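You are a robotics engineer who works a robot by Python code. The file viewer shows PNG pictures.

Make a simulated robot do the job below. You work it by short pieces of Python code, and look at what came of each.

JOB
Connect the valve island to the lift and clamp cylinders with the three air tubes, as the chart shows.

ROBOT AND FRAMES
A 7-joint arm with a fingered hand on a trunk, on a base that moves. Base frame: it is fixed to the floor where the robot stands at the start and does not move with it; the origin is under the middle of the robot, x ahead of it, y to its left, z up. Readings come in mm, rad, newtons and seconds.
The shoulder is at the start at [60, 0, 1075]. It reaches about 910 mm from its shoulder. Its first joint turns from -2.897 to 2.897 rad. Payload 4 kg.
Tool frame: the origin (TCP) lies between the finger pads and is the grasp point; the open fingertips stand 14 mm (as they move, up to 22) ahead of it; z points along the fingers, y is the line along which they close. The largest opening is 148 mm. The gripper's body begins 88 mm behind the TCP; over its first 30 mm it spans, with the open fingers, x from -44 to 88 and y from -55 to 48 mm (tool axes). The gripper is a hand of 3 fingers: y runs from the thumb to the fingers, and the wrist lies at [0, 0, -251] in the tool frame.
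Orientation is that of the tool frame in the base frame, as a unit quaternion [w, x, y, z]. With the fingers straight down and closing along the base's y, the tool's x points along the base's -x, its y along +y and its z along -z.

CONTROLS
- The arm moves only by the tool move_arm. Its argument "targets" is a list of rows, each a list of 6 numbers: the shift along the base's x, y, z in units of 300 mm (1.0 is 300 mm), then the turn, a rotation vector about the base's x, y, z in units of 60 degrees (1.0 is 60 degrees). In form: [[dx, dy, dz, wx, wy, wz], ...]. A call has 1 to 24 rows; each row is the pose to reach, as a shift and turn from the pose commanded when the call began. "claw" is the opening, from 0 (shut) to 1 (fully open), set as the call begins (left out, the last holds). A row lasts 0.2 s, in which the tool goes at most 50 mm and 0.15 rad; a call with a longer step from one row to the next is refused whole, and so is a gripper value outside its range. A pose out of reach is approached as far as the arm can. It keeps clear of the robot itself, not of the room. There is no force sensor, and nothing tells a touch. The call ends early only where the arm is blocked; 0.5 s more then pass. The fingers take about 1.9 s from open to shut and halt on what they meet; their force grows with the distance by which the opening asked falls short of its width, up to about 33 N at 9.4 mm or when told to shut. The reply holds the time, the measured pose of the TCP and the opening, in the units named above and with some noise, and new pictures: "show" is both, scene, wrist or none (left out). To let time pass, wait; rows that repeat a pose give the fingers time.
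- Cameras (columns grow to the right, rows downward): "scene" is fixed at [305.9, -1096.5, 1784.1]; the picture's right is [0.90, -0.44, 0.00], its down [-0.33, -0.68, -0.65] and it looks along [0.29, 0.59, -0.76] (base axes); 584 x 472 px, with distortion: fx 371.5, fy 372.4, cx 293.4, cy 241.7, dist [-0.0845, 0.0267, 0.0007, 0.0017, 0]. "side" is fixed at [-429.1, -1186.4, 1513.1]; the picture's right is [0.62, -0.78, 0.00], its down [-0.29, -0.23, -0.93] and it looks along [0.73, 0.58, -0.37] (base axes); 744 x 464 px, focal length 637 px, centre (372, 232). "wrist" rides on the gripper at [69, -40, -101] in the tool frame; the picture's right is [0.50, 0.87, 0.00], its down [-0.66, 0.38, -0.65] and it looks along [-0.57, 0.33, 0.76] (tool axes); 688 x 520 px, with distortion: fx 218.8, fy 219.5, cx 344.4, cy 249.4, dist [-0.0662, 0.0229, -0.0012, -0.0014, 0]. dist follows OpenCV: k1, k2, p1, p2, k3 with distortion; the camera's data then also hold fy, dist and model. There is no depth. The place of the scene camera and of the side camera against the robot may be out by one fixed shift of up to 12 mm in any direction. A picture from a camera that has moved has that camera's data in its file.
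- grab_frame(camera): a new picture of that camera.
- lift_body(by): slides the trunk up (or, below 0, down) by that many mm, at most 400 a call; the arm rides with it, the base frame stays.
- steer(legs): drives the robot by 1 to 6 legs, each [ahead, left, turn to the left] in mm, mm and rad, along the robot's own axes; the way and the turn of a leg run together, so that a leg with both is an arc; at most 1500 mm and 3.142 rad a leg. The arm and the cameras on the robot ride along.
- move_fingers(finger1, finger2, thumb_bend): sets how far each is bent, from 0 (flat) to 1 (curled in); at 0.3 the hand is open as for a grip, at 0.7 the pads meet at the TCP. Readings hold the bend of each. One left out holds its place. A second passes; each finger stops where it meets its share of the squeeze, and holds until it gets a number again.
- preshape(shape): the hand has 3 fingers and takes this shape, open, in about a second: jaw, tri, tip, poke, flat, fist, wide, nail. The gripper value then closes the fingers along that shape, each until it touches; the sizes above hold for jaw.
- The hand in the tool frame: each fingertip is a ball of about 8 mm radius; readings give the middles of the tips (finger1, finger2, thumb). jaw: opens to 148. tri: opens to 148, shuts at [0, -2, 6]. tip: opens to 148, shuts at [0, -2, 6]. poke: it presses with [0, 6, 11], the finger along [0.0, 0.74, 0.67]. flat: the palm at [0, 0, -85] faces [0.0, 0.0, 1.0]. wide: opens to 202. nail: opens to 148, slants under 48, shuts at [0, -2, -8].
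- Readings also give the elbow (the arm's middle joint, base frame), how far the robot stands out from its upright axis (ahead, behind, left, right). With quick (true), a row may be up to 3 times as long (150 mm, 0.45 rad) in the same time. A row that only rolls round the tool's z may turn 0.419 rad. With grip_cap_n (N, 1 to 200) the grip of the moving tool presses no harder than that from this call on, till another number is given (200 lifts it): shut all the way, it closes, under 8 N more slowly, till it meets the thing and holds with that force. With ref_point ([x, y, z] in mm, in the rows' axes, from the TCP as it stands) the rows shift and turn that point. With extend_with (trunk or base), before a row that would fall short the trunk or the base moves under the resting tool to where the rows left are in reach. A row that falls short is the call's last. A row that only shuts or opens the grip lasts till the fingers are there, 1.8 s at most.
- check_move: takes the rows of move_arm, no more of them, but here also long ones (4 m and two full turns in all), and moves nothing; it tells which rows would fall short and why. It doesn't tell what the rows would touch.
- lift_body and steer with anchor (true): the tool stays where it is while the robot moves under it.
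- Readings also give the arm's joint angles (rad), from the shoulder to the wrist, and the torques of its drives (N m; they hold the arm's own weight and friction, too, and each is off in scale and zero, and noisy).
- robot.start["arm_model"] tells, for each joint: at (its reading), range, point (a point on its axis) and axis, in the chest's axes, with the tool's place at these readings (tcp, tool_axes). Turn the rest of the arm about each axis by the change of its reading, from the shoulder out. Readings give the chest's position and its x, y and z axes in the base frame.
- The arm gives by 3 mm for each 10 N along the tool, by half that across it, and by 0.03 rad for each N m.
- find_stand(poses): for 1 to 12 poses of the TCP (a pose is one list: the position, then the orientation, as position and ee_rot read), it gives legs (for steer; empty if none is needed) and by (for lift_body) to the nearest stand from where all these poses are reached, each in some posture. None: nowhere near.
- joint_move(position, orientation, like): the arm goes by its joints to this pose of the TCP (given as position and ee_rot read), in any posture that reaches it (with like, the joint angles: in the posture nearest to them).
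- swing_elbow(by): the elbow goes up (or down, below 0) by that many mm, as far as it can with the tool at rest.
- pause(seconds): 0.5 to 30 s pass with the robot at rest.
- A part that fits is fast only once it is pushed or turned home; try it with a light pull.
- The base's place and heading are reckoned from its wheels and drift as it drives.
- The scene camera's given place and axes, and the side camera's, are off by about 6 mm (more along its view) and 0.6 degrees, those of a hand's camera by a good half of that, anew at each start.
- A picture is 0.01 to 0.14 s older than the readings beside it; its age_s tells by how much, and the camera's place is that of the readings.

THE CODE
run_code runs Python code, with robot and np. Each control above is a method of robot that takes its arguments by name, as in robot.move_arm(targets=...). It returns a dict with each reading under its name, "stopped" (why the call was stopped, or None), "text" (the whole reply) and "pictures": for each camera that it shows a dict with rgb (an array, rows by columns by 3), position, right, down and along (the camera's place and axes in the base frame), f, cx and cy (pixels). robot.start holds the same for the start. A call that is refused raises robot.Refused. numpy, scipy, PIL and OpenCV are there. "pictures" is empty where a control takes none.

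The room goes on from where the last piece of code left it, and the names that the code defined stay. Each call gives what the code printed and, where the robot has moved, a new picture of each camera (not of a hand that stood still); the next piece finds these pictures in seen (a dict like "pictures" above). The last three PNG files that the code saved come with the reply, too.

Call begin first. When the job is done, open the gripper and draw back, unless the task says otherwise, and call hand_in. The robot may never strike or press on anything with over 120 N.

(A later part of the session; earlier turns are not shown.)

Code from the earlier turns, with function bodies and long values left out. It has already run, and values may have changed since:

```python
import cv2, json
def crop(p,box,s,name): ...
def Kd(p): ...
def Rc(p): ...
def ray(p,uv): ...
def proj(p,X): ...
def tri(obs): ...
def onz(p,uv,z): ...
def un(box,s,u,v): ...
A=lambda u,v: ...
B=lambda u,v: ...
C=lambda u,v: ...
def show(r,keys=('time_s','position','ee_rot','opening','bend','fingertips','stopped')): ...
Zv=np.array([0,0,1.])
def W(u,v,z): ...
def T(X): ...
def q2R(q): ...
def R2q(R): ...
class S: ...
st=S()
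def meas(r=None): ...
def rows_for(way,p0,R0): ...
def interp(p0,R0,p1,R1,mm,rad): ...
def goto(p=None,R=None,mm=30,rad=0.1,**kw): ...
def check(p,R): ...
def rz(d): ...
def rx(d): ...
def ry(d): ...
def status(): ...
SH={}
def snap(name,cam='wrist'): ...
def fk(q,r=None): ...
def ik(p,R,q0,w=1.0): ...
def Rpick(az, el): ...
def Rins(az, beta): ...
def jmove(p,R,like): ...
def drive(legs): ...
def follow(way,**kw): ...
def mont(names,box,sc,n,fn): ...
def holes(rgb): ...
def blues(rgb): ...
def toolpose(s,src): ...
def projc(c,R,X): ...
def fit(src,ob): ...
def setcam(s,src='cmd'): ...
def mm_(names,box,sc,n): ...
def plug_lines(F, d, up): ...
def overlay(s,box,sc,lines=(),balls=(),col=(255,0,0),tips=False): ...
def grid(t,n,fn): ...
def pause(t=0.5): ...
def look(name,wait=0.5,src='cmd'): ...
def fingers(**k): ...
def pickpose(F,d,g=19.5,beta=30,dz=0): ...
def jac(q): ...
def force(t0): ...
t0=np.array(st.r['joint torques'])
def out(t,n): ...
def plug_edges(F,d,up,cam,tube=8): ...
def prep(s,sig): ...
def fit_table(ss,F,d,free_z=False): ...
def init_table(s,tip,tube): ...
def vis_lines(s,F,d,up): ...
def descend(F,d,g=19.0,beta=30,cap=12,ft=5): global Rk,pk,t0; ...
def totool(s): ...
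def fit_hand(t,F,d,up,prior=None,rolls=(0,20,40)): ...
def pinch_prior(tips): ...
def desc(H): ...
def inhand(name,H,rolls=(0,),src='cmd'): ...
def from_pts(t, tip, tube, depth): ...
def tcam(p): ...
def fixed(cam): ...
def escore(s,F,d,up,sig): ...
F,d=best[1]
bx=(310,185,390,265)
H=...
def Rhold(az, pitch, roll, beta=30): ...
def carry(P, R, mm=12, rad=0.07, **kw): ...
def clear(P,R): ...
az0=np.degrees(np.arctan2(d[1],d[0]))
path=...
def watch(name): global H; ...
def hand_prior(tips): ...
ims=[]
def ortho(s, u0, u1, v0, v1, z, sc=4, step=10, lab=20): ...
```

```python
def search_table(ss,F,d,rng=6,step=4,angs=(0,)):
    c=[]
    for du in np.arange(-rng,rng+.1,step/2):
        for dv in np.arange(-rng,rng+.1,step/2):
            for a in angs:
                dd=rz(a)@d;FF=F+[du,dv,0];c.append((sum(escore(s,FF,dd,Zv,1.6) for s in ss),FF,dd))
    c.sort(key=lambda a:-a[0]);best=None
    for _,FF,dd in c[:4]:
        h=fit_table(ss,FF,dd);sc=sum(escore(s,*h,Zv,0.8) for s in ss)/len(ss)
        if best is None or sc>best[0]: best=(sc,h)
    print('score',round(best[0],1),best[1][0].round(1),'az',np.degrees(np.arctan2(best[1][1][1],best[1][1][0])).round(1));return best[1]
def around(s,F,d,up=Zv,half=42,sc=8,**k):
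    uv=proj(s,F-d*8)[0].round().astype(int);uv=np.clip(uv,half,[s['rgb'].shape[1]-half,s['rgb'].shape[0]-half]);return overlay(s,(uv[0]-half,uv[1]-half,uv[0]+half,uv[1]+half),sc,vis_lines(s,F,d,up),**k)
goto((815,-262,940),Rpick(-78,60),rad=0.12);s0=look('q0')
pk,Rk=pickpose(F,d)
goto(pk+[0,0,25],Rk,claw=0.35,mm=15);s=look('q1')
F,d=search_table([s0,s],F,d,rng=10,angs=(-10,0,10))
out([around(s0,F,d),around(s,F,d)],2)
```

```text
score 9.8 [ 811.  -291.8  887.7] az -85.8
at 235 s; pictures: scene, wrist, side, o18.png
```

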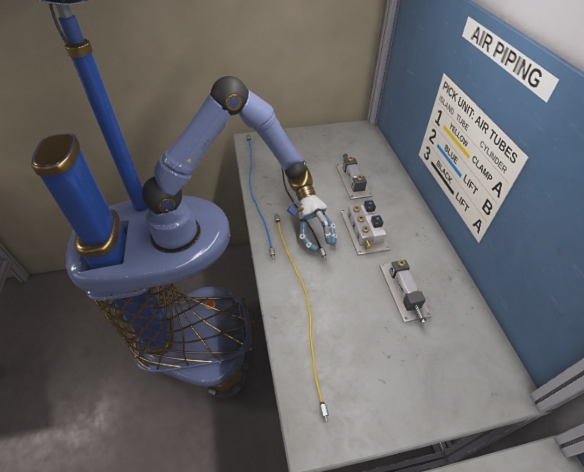

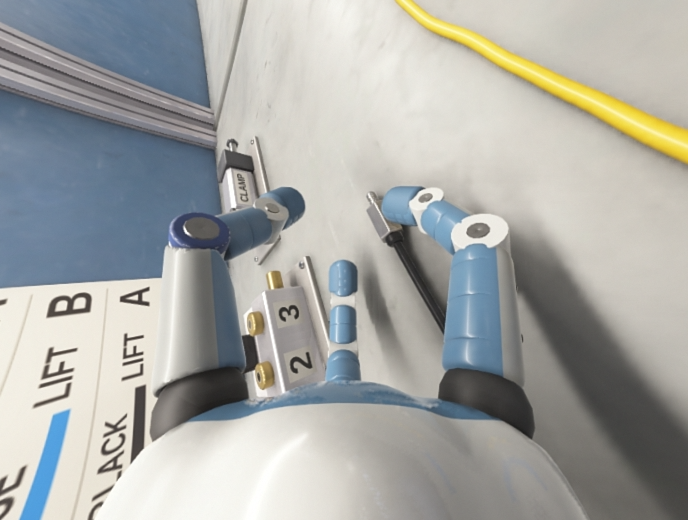

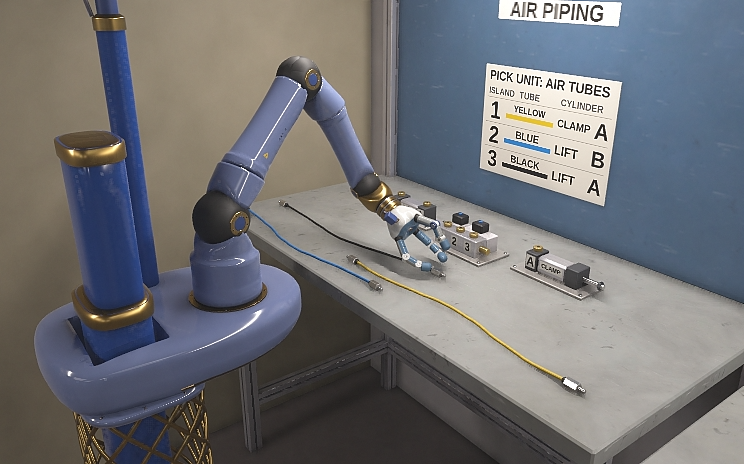

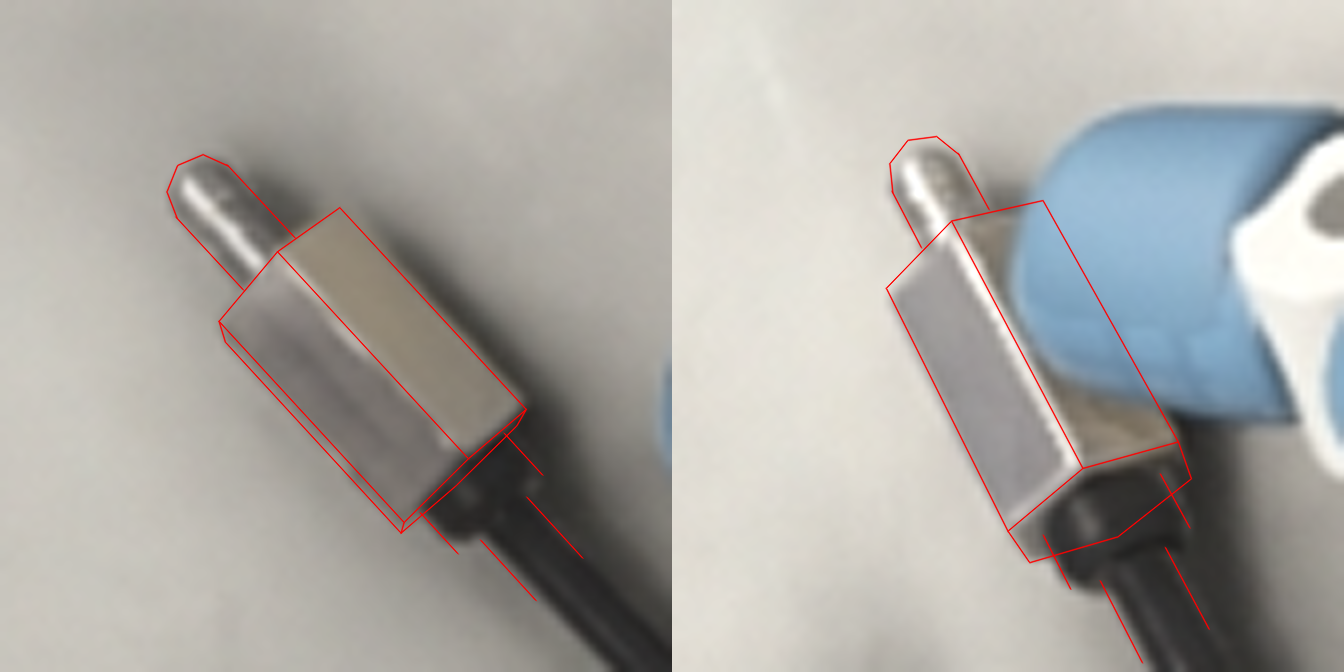

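```python
def holding(tag=''):
    tp=np.array(st.r['fingertips']);w=np.linalg.norm(tp[0]-tp[1]);print(tag,'pinch',w.round(1),tp.tolist())
    return w
H0=(np.array([0,-2,27.]),np.array([0,-.5,.866]),np.array([0,-1.,0]))
descend(F,d,g=21.0,cap=18,ft=4)
fingers(finger1=0.70,finger2=0.70)
goto(pk+[0,0,11],Rk,mm=4); H=H0; ims=[watch('r0')]; holding()
ZC=899
carry((850,-215,ZC),Rpick(-72,30),mm=10); ims.append(watch('r1'))
if holding()>26:
    carry((880,-140,ZC),Rpick(-60,30),mm=10); ims.append(watch('r2')); holding()
out(ims,2)
```

```text
3 [ 0.2 -0.1 -0.1]; 2 [ 0.2 -0.   1.9]; 1 [-0.2  0.1  4. ]; 0.3 [ 0.5 -0.4  7. ]; 
tips [[17.4, 8.8, 7.3], [-15.4, 8.4, 7.9], [0.0, -23.8, 5.7]] [0.63, 0.63, 0.61]
r0 F [-4.4  0.5 28.6] d [-0.199 -0.382  0.902] beta 23.0 side -11.5 tip [-7.3 -5.1 41.7] [[17.6, 10.3, 8.8], [-17.0, 10.1, 9.8], [0.0, -23.8, 5.7]] world d [ 0.27 -0.96 -0.12]
 pinch 34.6 [[17.6, 10.3, 8.8], [-17.0, 10.1, 9.8], [0.0, -23.8, 5.7]]
r1 F [-3.3 12.4 31.5] d [-0.163  0.036  0.986] beta -2.1 side -9.4 tip [-5.6 12.9 45.8] [[17.6, 10.3, 8.8], [-17.0, 10.1, 9.8], [0.0, -23.8, 5.7]] world d [ 0.41 -0.74 -0.52]
 pinch 34.6 [[17.6, 10.3, 8.8], [-17.0, 10.1, 9.8], [0.0, -23.8, 5.7]]
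r2 F [-3.6  3.1 32.2] d [-0.156 -0.207  0.966] beta 12.1 side -8.9 tip [-5.8  0.1 46.2] [[17.6, 10.3, 8.8], [-17.0, 10.1, 9.8], [0.0, -23.8, 5.7]] world d [ 0.6  -0.74 -0.3 ]
 pinch 34.6 [[17.6, 10.3, 8.8], [-17.0, 10.1, 9.8], [0.0, -23.8, 5.7]]
at 249 s; pictures: scene, wrist, side, o19.png
```

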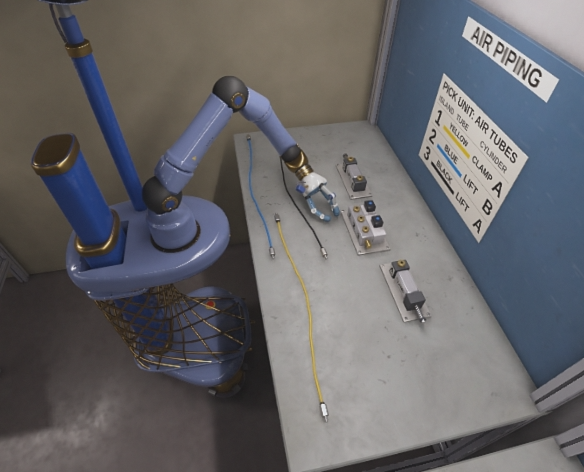

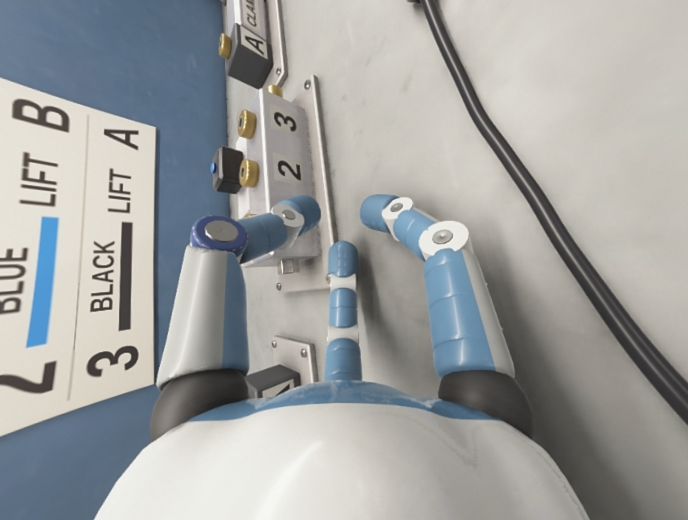

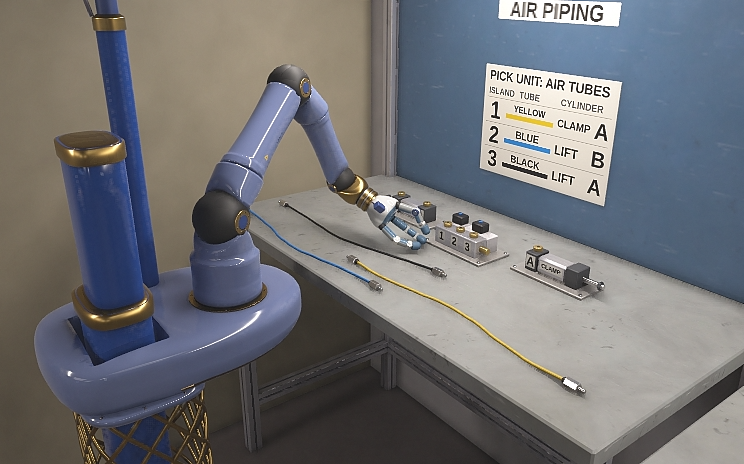

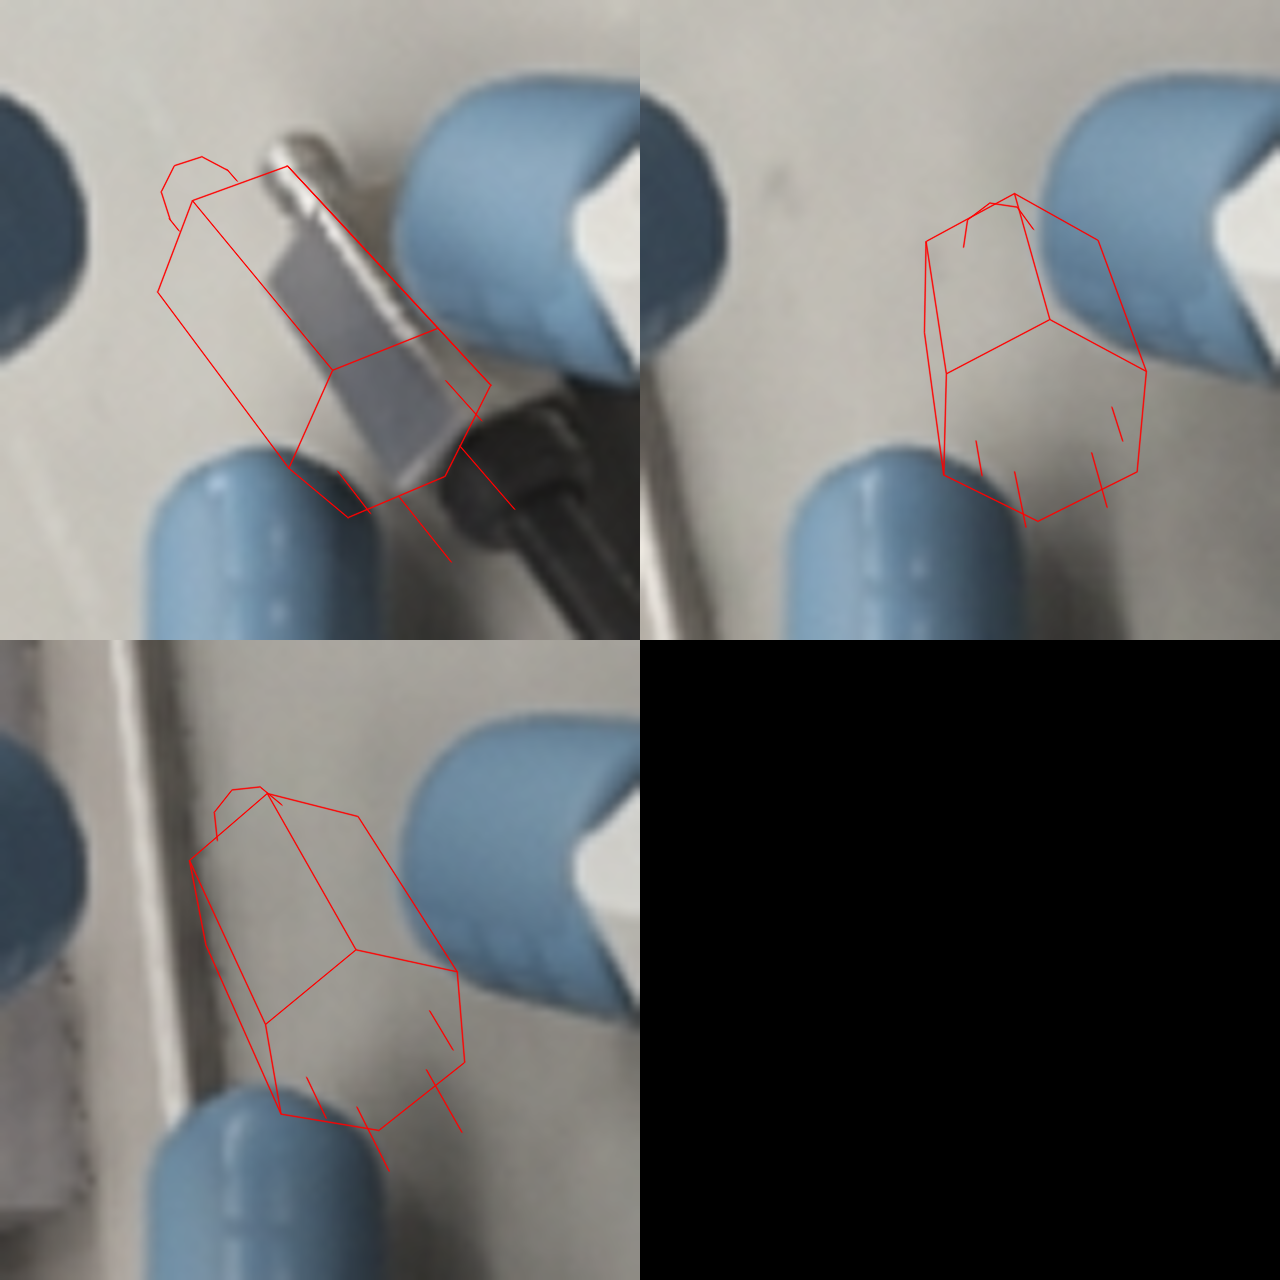

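```python
carry((860,-200,925),Rpick(-72,30),mm=25)
goto(pk+[0,0,20],Rk,claw=0.35,mm=25);s=look('q1',1.0)
F,d=search_table([s],F,d,rng=4)
def touchdown(dzs,ft):
    for dz in dzs:
        goto(pk+[0,0,dz],Rk); pause(); f=force(t0); print(round(dz,1),f.round(1),end='; ')
        if f[2]>ft: break
    print(); return dz
def pinch(F,d,g=21.0,beta=30,cap=18):
    global t0,pk,Rk
    pk,Rk=pickpose(F,d,g,beta)
    goto(pk+[0,0,13],Rk,mm=10,claw=0.22,grip_cap_n=cap);goto(pk+[0,0,6],Rk,mm=3); pause(1); t0=np.array(st.r['joint torques'])
    dz=touchdown(np.arange(3.5,-3,-.7),0.6)
    fingers(finger1=0.632,finger2=0.632)
    dz=touchdown(np.arange(dz-0.7,dz-4,-.6),1.2)
    fingers(finger1=0.70,finger2=0.70); pause(); print(force(t0).round(1)); holding()
pinch(F,d)
ims=[overlay(look('r0'),bx,8,tips=True)]
goto(pk+[0,0,11],Rk,mm=4); H=H0; ims.append(watch('r0')); holding()
out(ims,2)
```

```text
score 10.2 [ 816.  -292.1  887.7] az -85.9
3.5 [ 0.  -0.2 -0.3]; 2.8 [-0.  -0.1 -0.1]; 2.1 [-0.1 -0.1  1.2]; 
tips [[19.6, 11.4, 7.0], [-19.7, 10.6, 5.9], [0.1, -24.0, 6.1]] [0.63, 0.63, 0.61]
1.4 [-0.  -0.1 -0.3]; 0.8 [-0.2 -0.2  0.5]; 0.2 [-0.3 -0.4  3.4]; 
tips [[15.5, 8.4, 9.3], [-16.0, 8.8, 6.9], [0.1, -24.0, 6.1]] [0.64, 0.64, 0.61]
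[-0.1  1.2  2.6]
 pinch 31.6 [[15.5, 8.4, 9.3], [-16.0, 8.8, 6.9], [0.1, -24.0, 6.1]]
r0 F [ 0.3 -0.2 26.7] d [-0.016 -0.487  0.873] beta 29.1 side -0.9 tip [ 0.1 -7.3 39.4] [[15.8, 9.7, 9.0], [-14.4, 10.0, 8.2], [0.1, -24.0, 6.1]] world d [ 0.09 -1.   -0.02]
 pinch 30.2 [[15.8, 9.7, 9.0], [-14.4, 10.0, 8.2], [0.1, -24.0, 6.1]]
at 265 s; pictures: scene, wrist, side, o20.png
```

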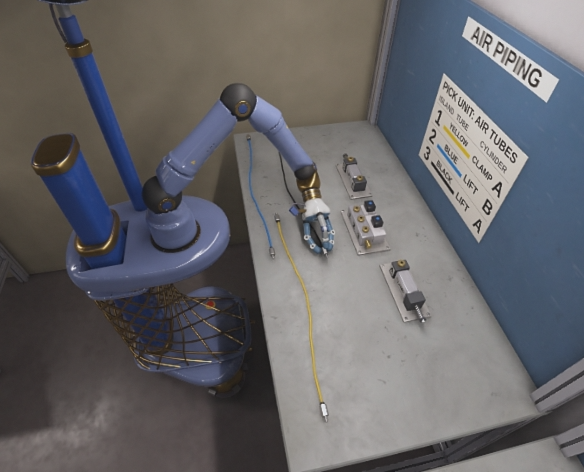

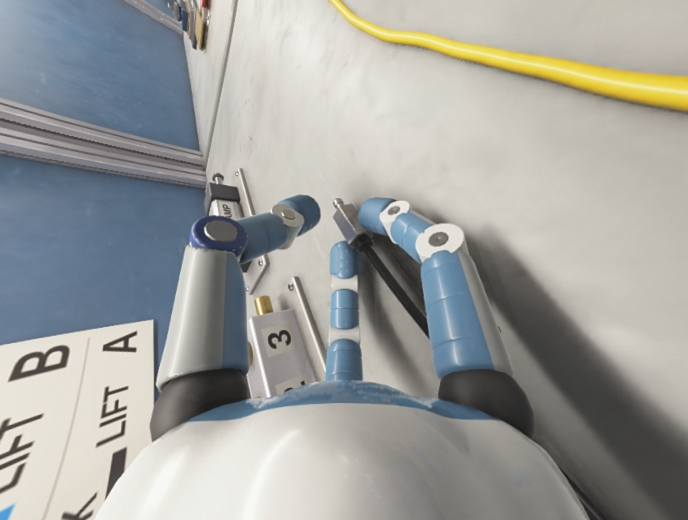

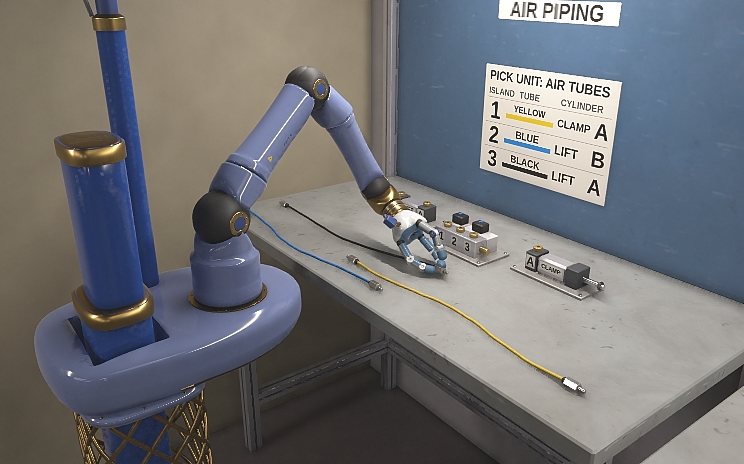

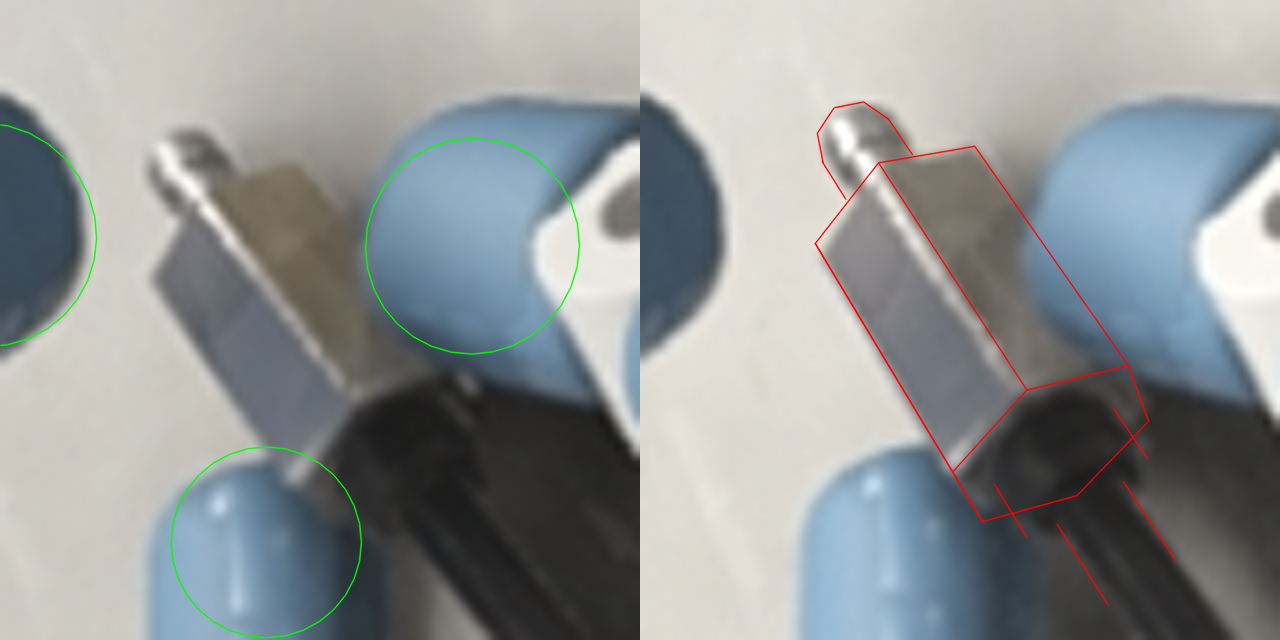

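```python
PC=np.array([0.5,9.8,8.6])
ims=[]
for P,az in(((850,-215,ZC),-72),((880,-140,ZC),-60),((893,-85,ZC),-45)):
    carry(P,Rpick(az,30),mm=10); ims.append(watch('r1'))
    if not 27<holding()<33: break
out(ims,2)
```

```text
r1 F [ 0.4 -0.6 26.7] d [-0.009 -0.501  0.865] beta 30.1 side -0.5 tip [ 0.2 -7.9 39.2] [[15.8, 9.7, 9.0], [-14.4, 10.0, 8.2], [0.1, -24.0, 6.1]] world d [ 0.32 -0.95  0.  ]
 pinch 30.2 [[15.8, 9.7, 9.0], [-14.4, 10.0, 8.2], [0.1, -24.0, 6.1]]
r1 F [ 0.4 -1.4 26.5] d [-0.01  -0.528  0.849] beta 31.9 side -0.6 tip [ 0.3 -9.1 38.8] [[15.8, 9.7, 9.0], [-14.4, 10.0, 8.2], [0.1, -24.0, 6.1]] world d [ 0.51 -0.86  0.03]
 pinch 30.2 [[15.8, 9.7, 9.0], [-14.4, 10.0, 8.2], [0.1, -24.0, 6.1]]
r1 F [-0.   0.7 27.6] d [-0.031 -0.477  0.878] beta 28.5 side -1.8 tip [-0.5 -6.2 40.4] [[15.8, 9.7, 9.0], [-14.4, 10.0, 8.2], [0.1, -24.0, 6.1]] world d [ 0.73 -0.68 -0.03]
 pinch 30.2 [[15.8, 9.7, 9.0], [-14.4, 10.0, 8.2], [0.1, -24.0, 6.1]]
at 272 s; pictures: scene, wrist, side, o21.png
```

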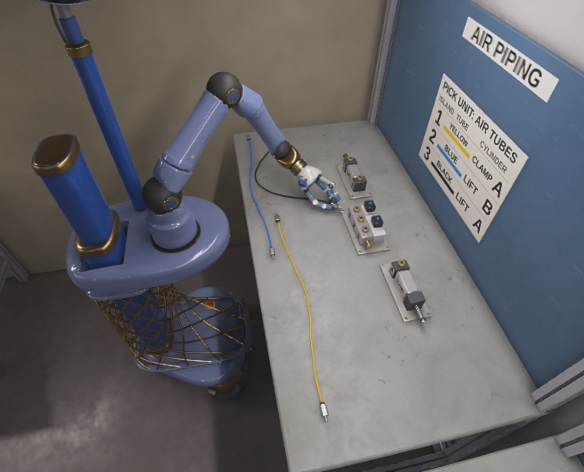

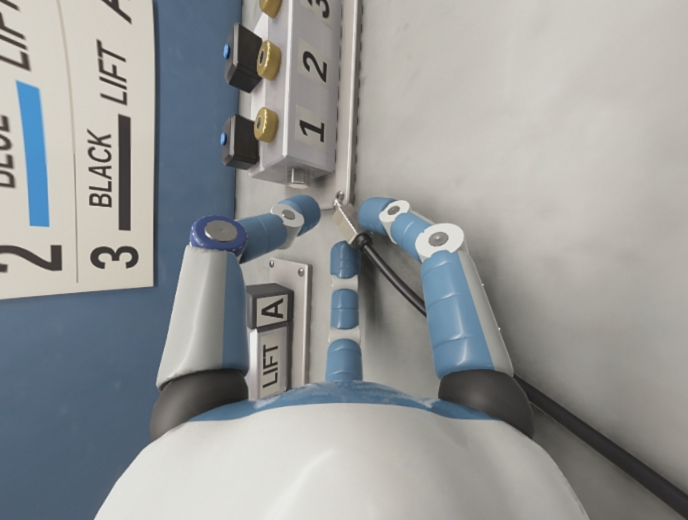

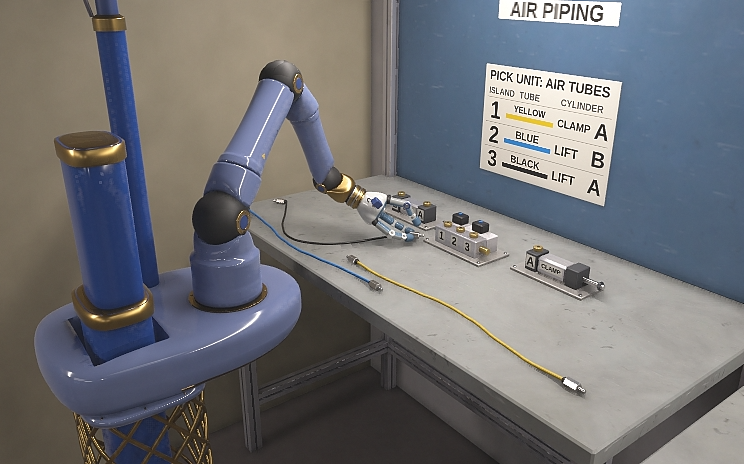

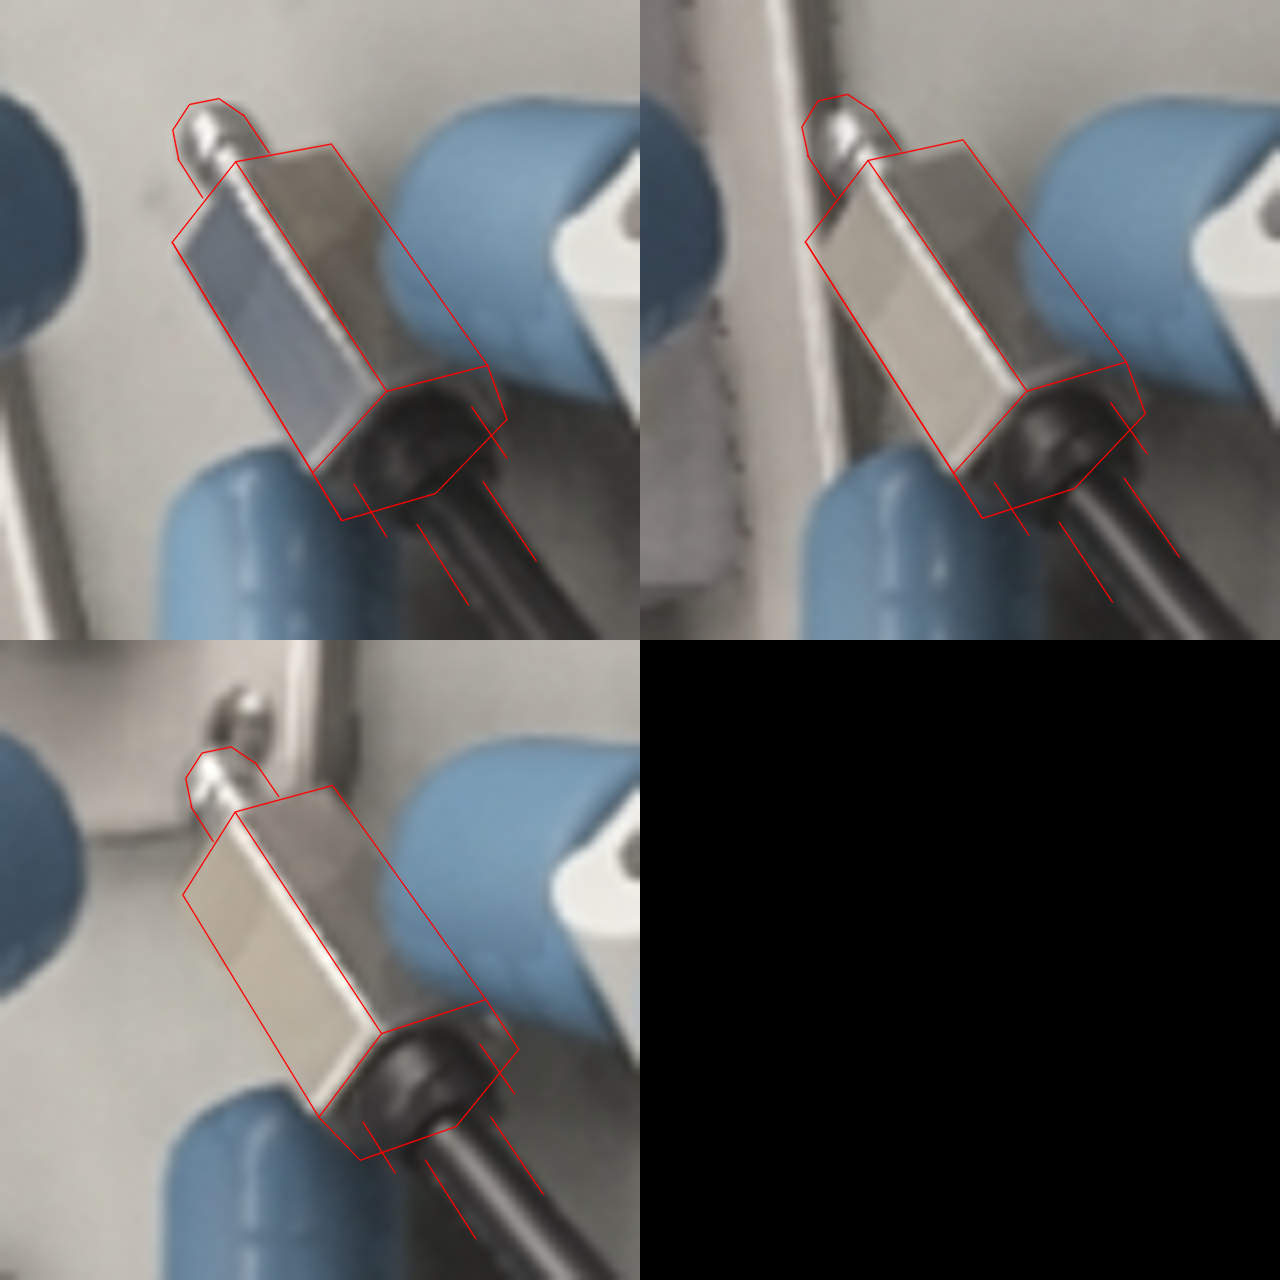

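```python
PL=np.array([[918,-306,886],[918,-107,886],[1028,-107,886]],float)
def dense(L,n=20): return np.vstack([np.linspace(a,b,n) for a,b in zip(L[:-1],L[1:])])
s=SH['r1'];ims=[overlay(s,(280,130,400,250),6,[dense(PL),dense(PL-[0,0,6])])]
CN=np.array([918,-107.]);azc=-45
carry((CN[0],CN[1],ZC+1),Rpick(azc,30),mm=8); pause(1); t0=np.array(st.r['joint torques'])
for z in np.arange(898,890,-1.):
    carry((CN[0],CN[1],z),st.R); pause(); f=force(t0); print(z,f.round(1),end='; ')
    if f[2]>1.2: break
zc=z;s=look('r3');holding()
ims.append(overlay(s,(290,170,410,290),6,[dense(PL),dense(PL-[0,0,6])],tips=True))
out(ims,2)
```

```text
898.0 [ 0.6 -0.2 -0.3]; 897.0 [ 0.3 -0.1  0.1]; 896.0 [ 0.1 -0.1  1.4];  pinch 30.9 [[16.4, 9.3, 8.5], [-14.5, 9.2, 7.6], [0.1, -24.0, 6.1]]
at 278 s; pictures: scene, wrist, side, o22.png
```

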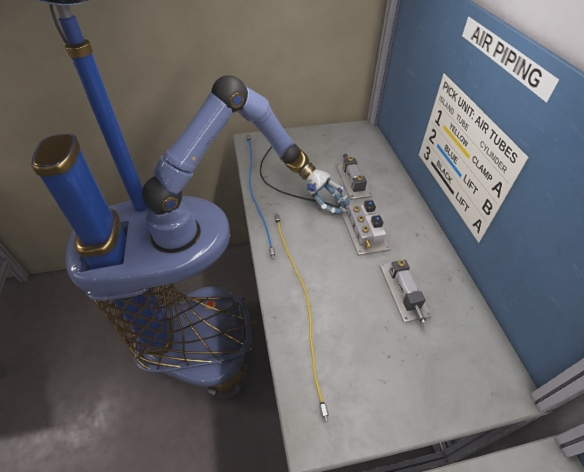

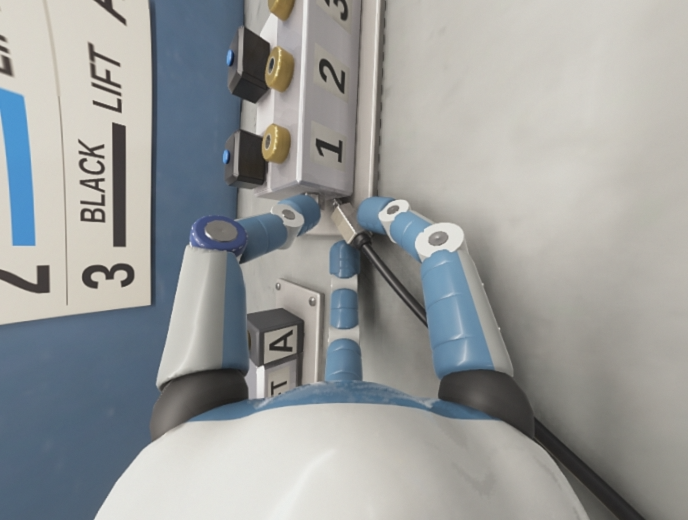

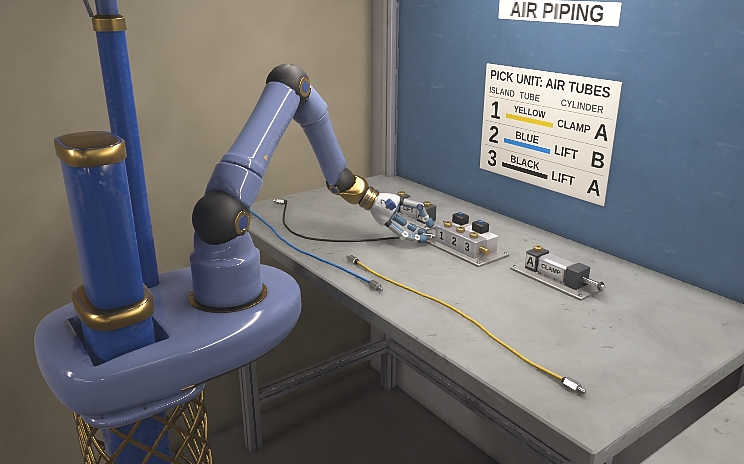

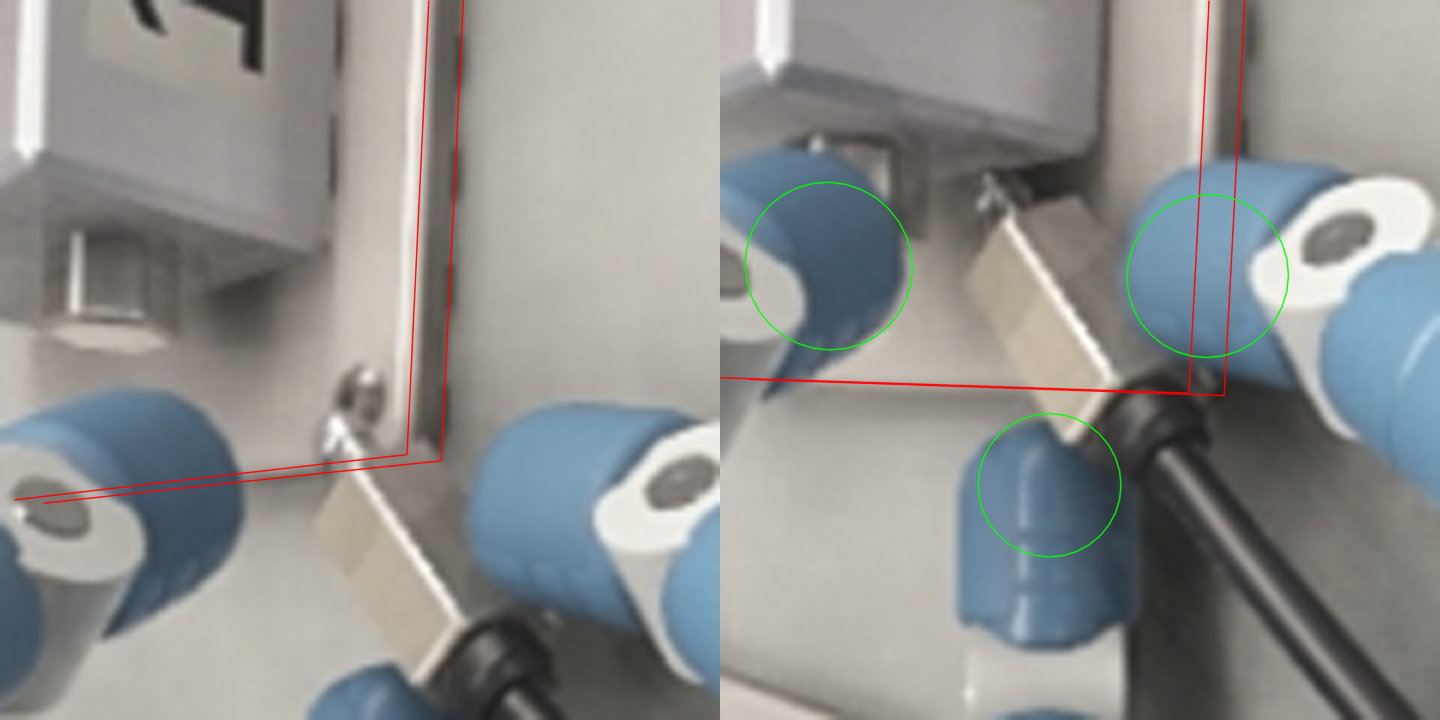

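```python
fingers(thumb_bend=0.665)
ims=[]
for z in np.arange(zc-1,zc-9,-1.):
    carry((CN[0],CN[1],z),st.R); s=look('r4'); f=force(t0); print(z,f.round(1),(s['tp']-st.p).round(1),st.r['fingertips']); ims.append(overlay(s,bx,5,tips=True))
    if f[2]>14: break
out(ims,4)
```

```text
tips [[16.4, 9.3, 8.5], [-14.5, 9.2, 7.6], [0.0, -14.8, 6.4]] [0.63, 0.64, 0.66]
895.0 [ 0.6 -0.2  2.3] [-1.   1.1 -0.3] [[16.1, 8.0, 8.3], [-14.5, 9.2, 7.6], [0.0, -14.8, 6.4]]
894.0 [0.6 0.6 3.2] [-0.4  0.5  0.6] [[15.3, 7.3, 7.8], [-15.1, 8.8, 7.7], [0.0, -14.8, 6.4]]
893.0 [-0.4  0.3  3.4] [0.7 1.6 1.7] [[15.3, 8.0, 8.4], [-15.1, 8.8, 7.7], [0.0, -14.8, 6.4]]
892.0 [ 0.2 -0.  -0.2] [0.1 0.3 0. ] [[13.3, 8.0, 9.3], [-12.9, 9.7, 8.4], [0.0, -14.8, 6.4]]
891.0 [ 0.2 -0.  -0.1] [ 0.8  1.3 -0.8] [[13.2, 7.3, 10.1], [-11.7, 8.6, 8.5], [0.0, -14.8, 6.4]]
890.0 [ 0.3 -0.1 -0.2] [-0.   0.9  1.8] [[13.2, 7.3, 10.1], [-11.7, 8.6, 8.5], [0.0, -14.8, 6.4]]
889.0 [ 0.1  0.1 -0. ] [-2.3  0.4  0.2] [[13.2, 7.3, 10.1], [-11.7, 8.6, 8.5], [0.0, -14.8, 6.4]]
888.0 [ 0.3 -0.1  0.2] [-0.7  0.4  0.8] [[13.2, 7.3, 10.1], [-11.7, 8.6, 8.5], [0.0, -15.9, 7.6]]
at 287 s; pictures: scene, wrist, side, o23.png
```

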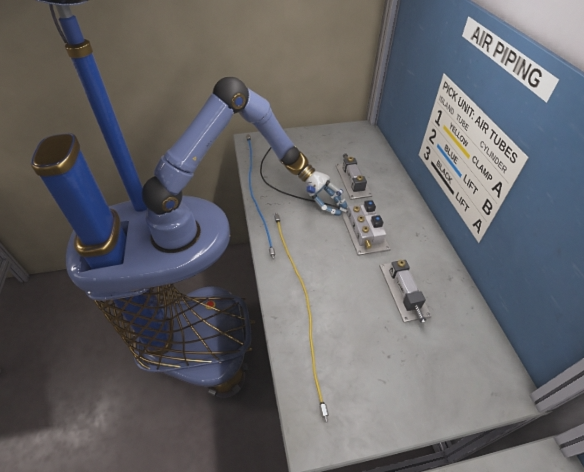

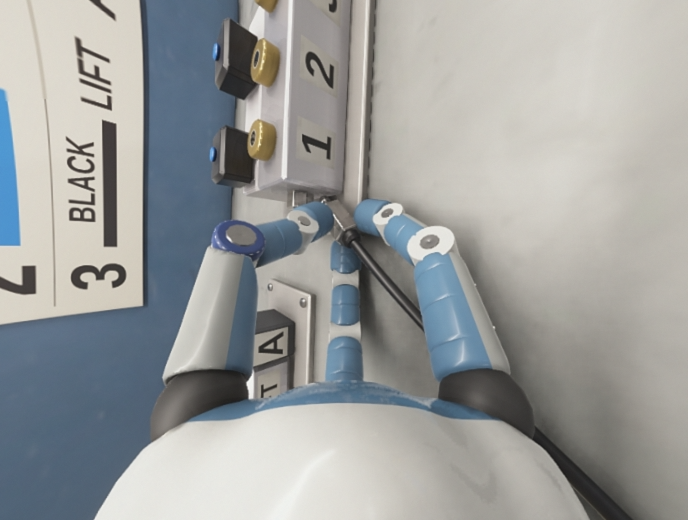

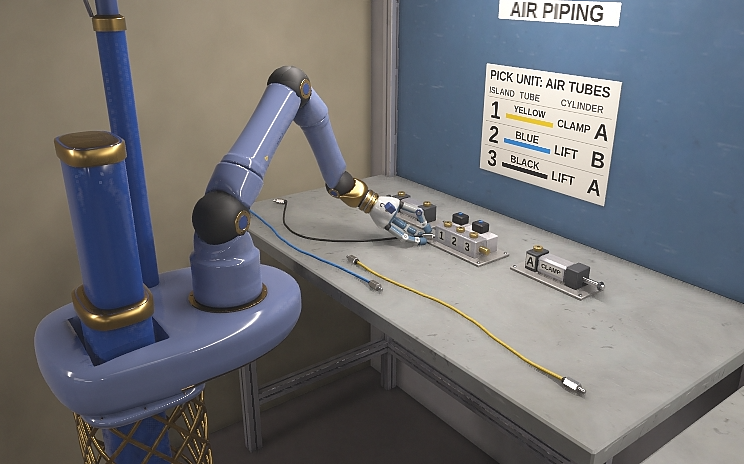

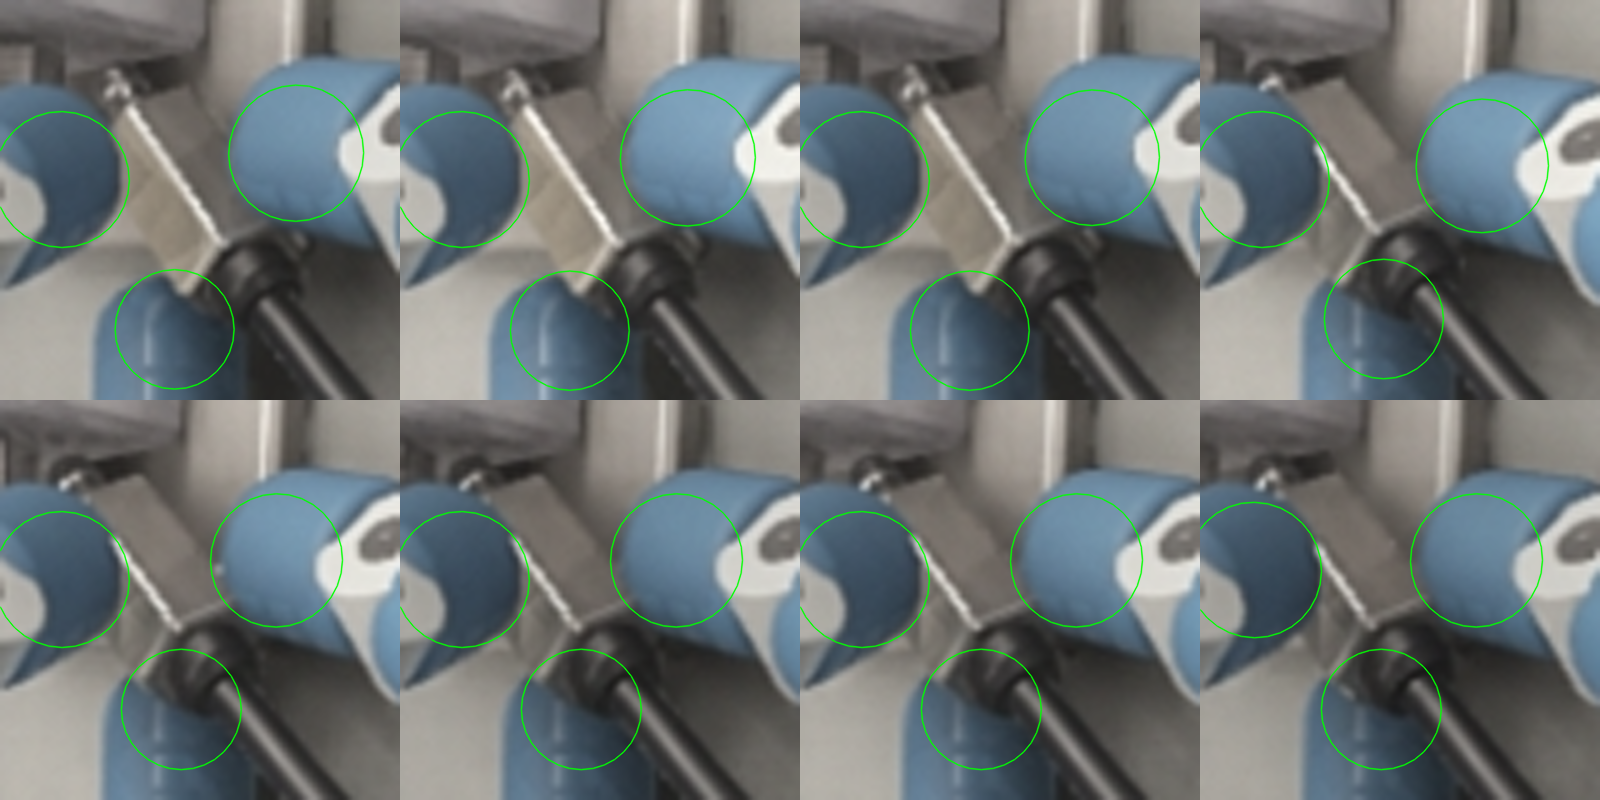

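```python
def hand_prior(tips):
    def pr(F,d,up):
        ds=np.array([np.linalg.norm(np.cross(tp-F,d)) for tp in tips])
        return 0.15*((ds-ds.mean())**2).sum()+0.05*(ds.mean()-15)**2
    return pr
def contacts(H,tips):
    F,d,up=H;return [(round(float(np.linalg.norm(np.cross(tp-F,d))),1),round(float((tp-F)@d),1)) for tp in np.array(tips)]
carry((CN[0],CN[1],902),st.R,mm=6);carry((CN[0]-35,CN[1]+25,915),st.R,mm=10)
H=(np.array([0,-7,25.]),np.array([0,-.5,.866]),np.array([0,-1.,0]))
ims=[watch('r5')];print(contacts(H,st.r['fingertips']));ims.append(overlay(SH['r5'],bx,8,tips=True))
sd=fixed('side');uv=proj(sd,st.p)[0].astype(int)
def world(H): return st.p+st.R@H[0],st.R@H[1],st.R@H[2]
ims.append(overlay(sd,(uv[0]-20,uv[1]-20,uv[0]+20,uv[1]+20),16,vis_lines(sd,*world(H))))
out(ims,2)
```

```text
r5 F [-0.8 -7.3 24.6] d [-0.081 -0.396  0.915] beta 23.4 side -4.6 tip [ -2.  -13.1  37.9] [[13.4, 8.5, 10.3], [-11.7, 8.6, 8.5], [0.0, -15.9, 7.6]] world d [ 0.76 -0.64 -0.11]
[(15.4, -20.5), (15.0, -20.2), (14.6, -12.2)]
at 290 s; pictures: scene, wrist, side, o24.png
```

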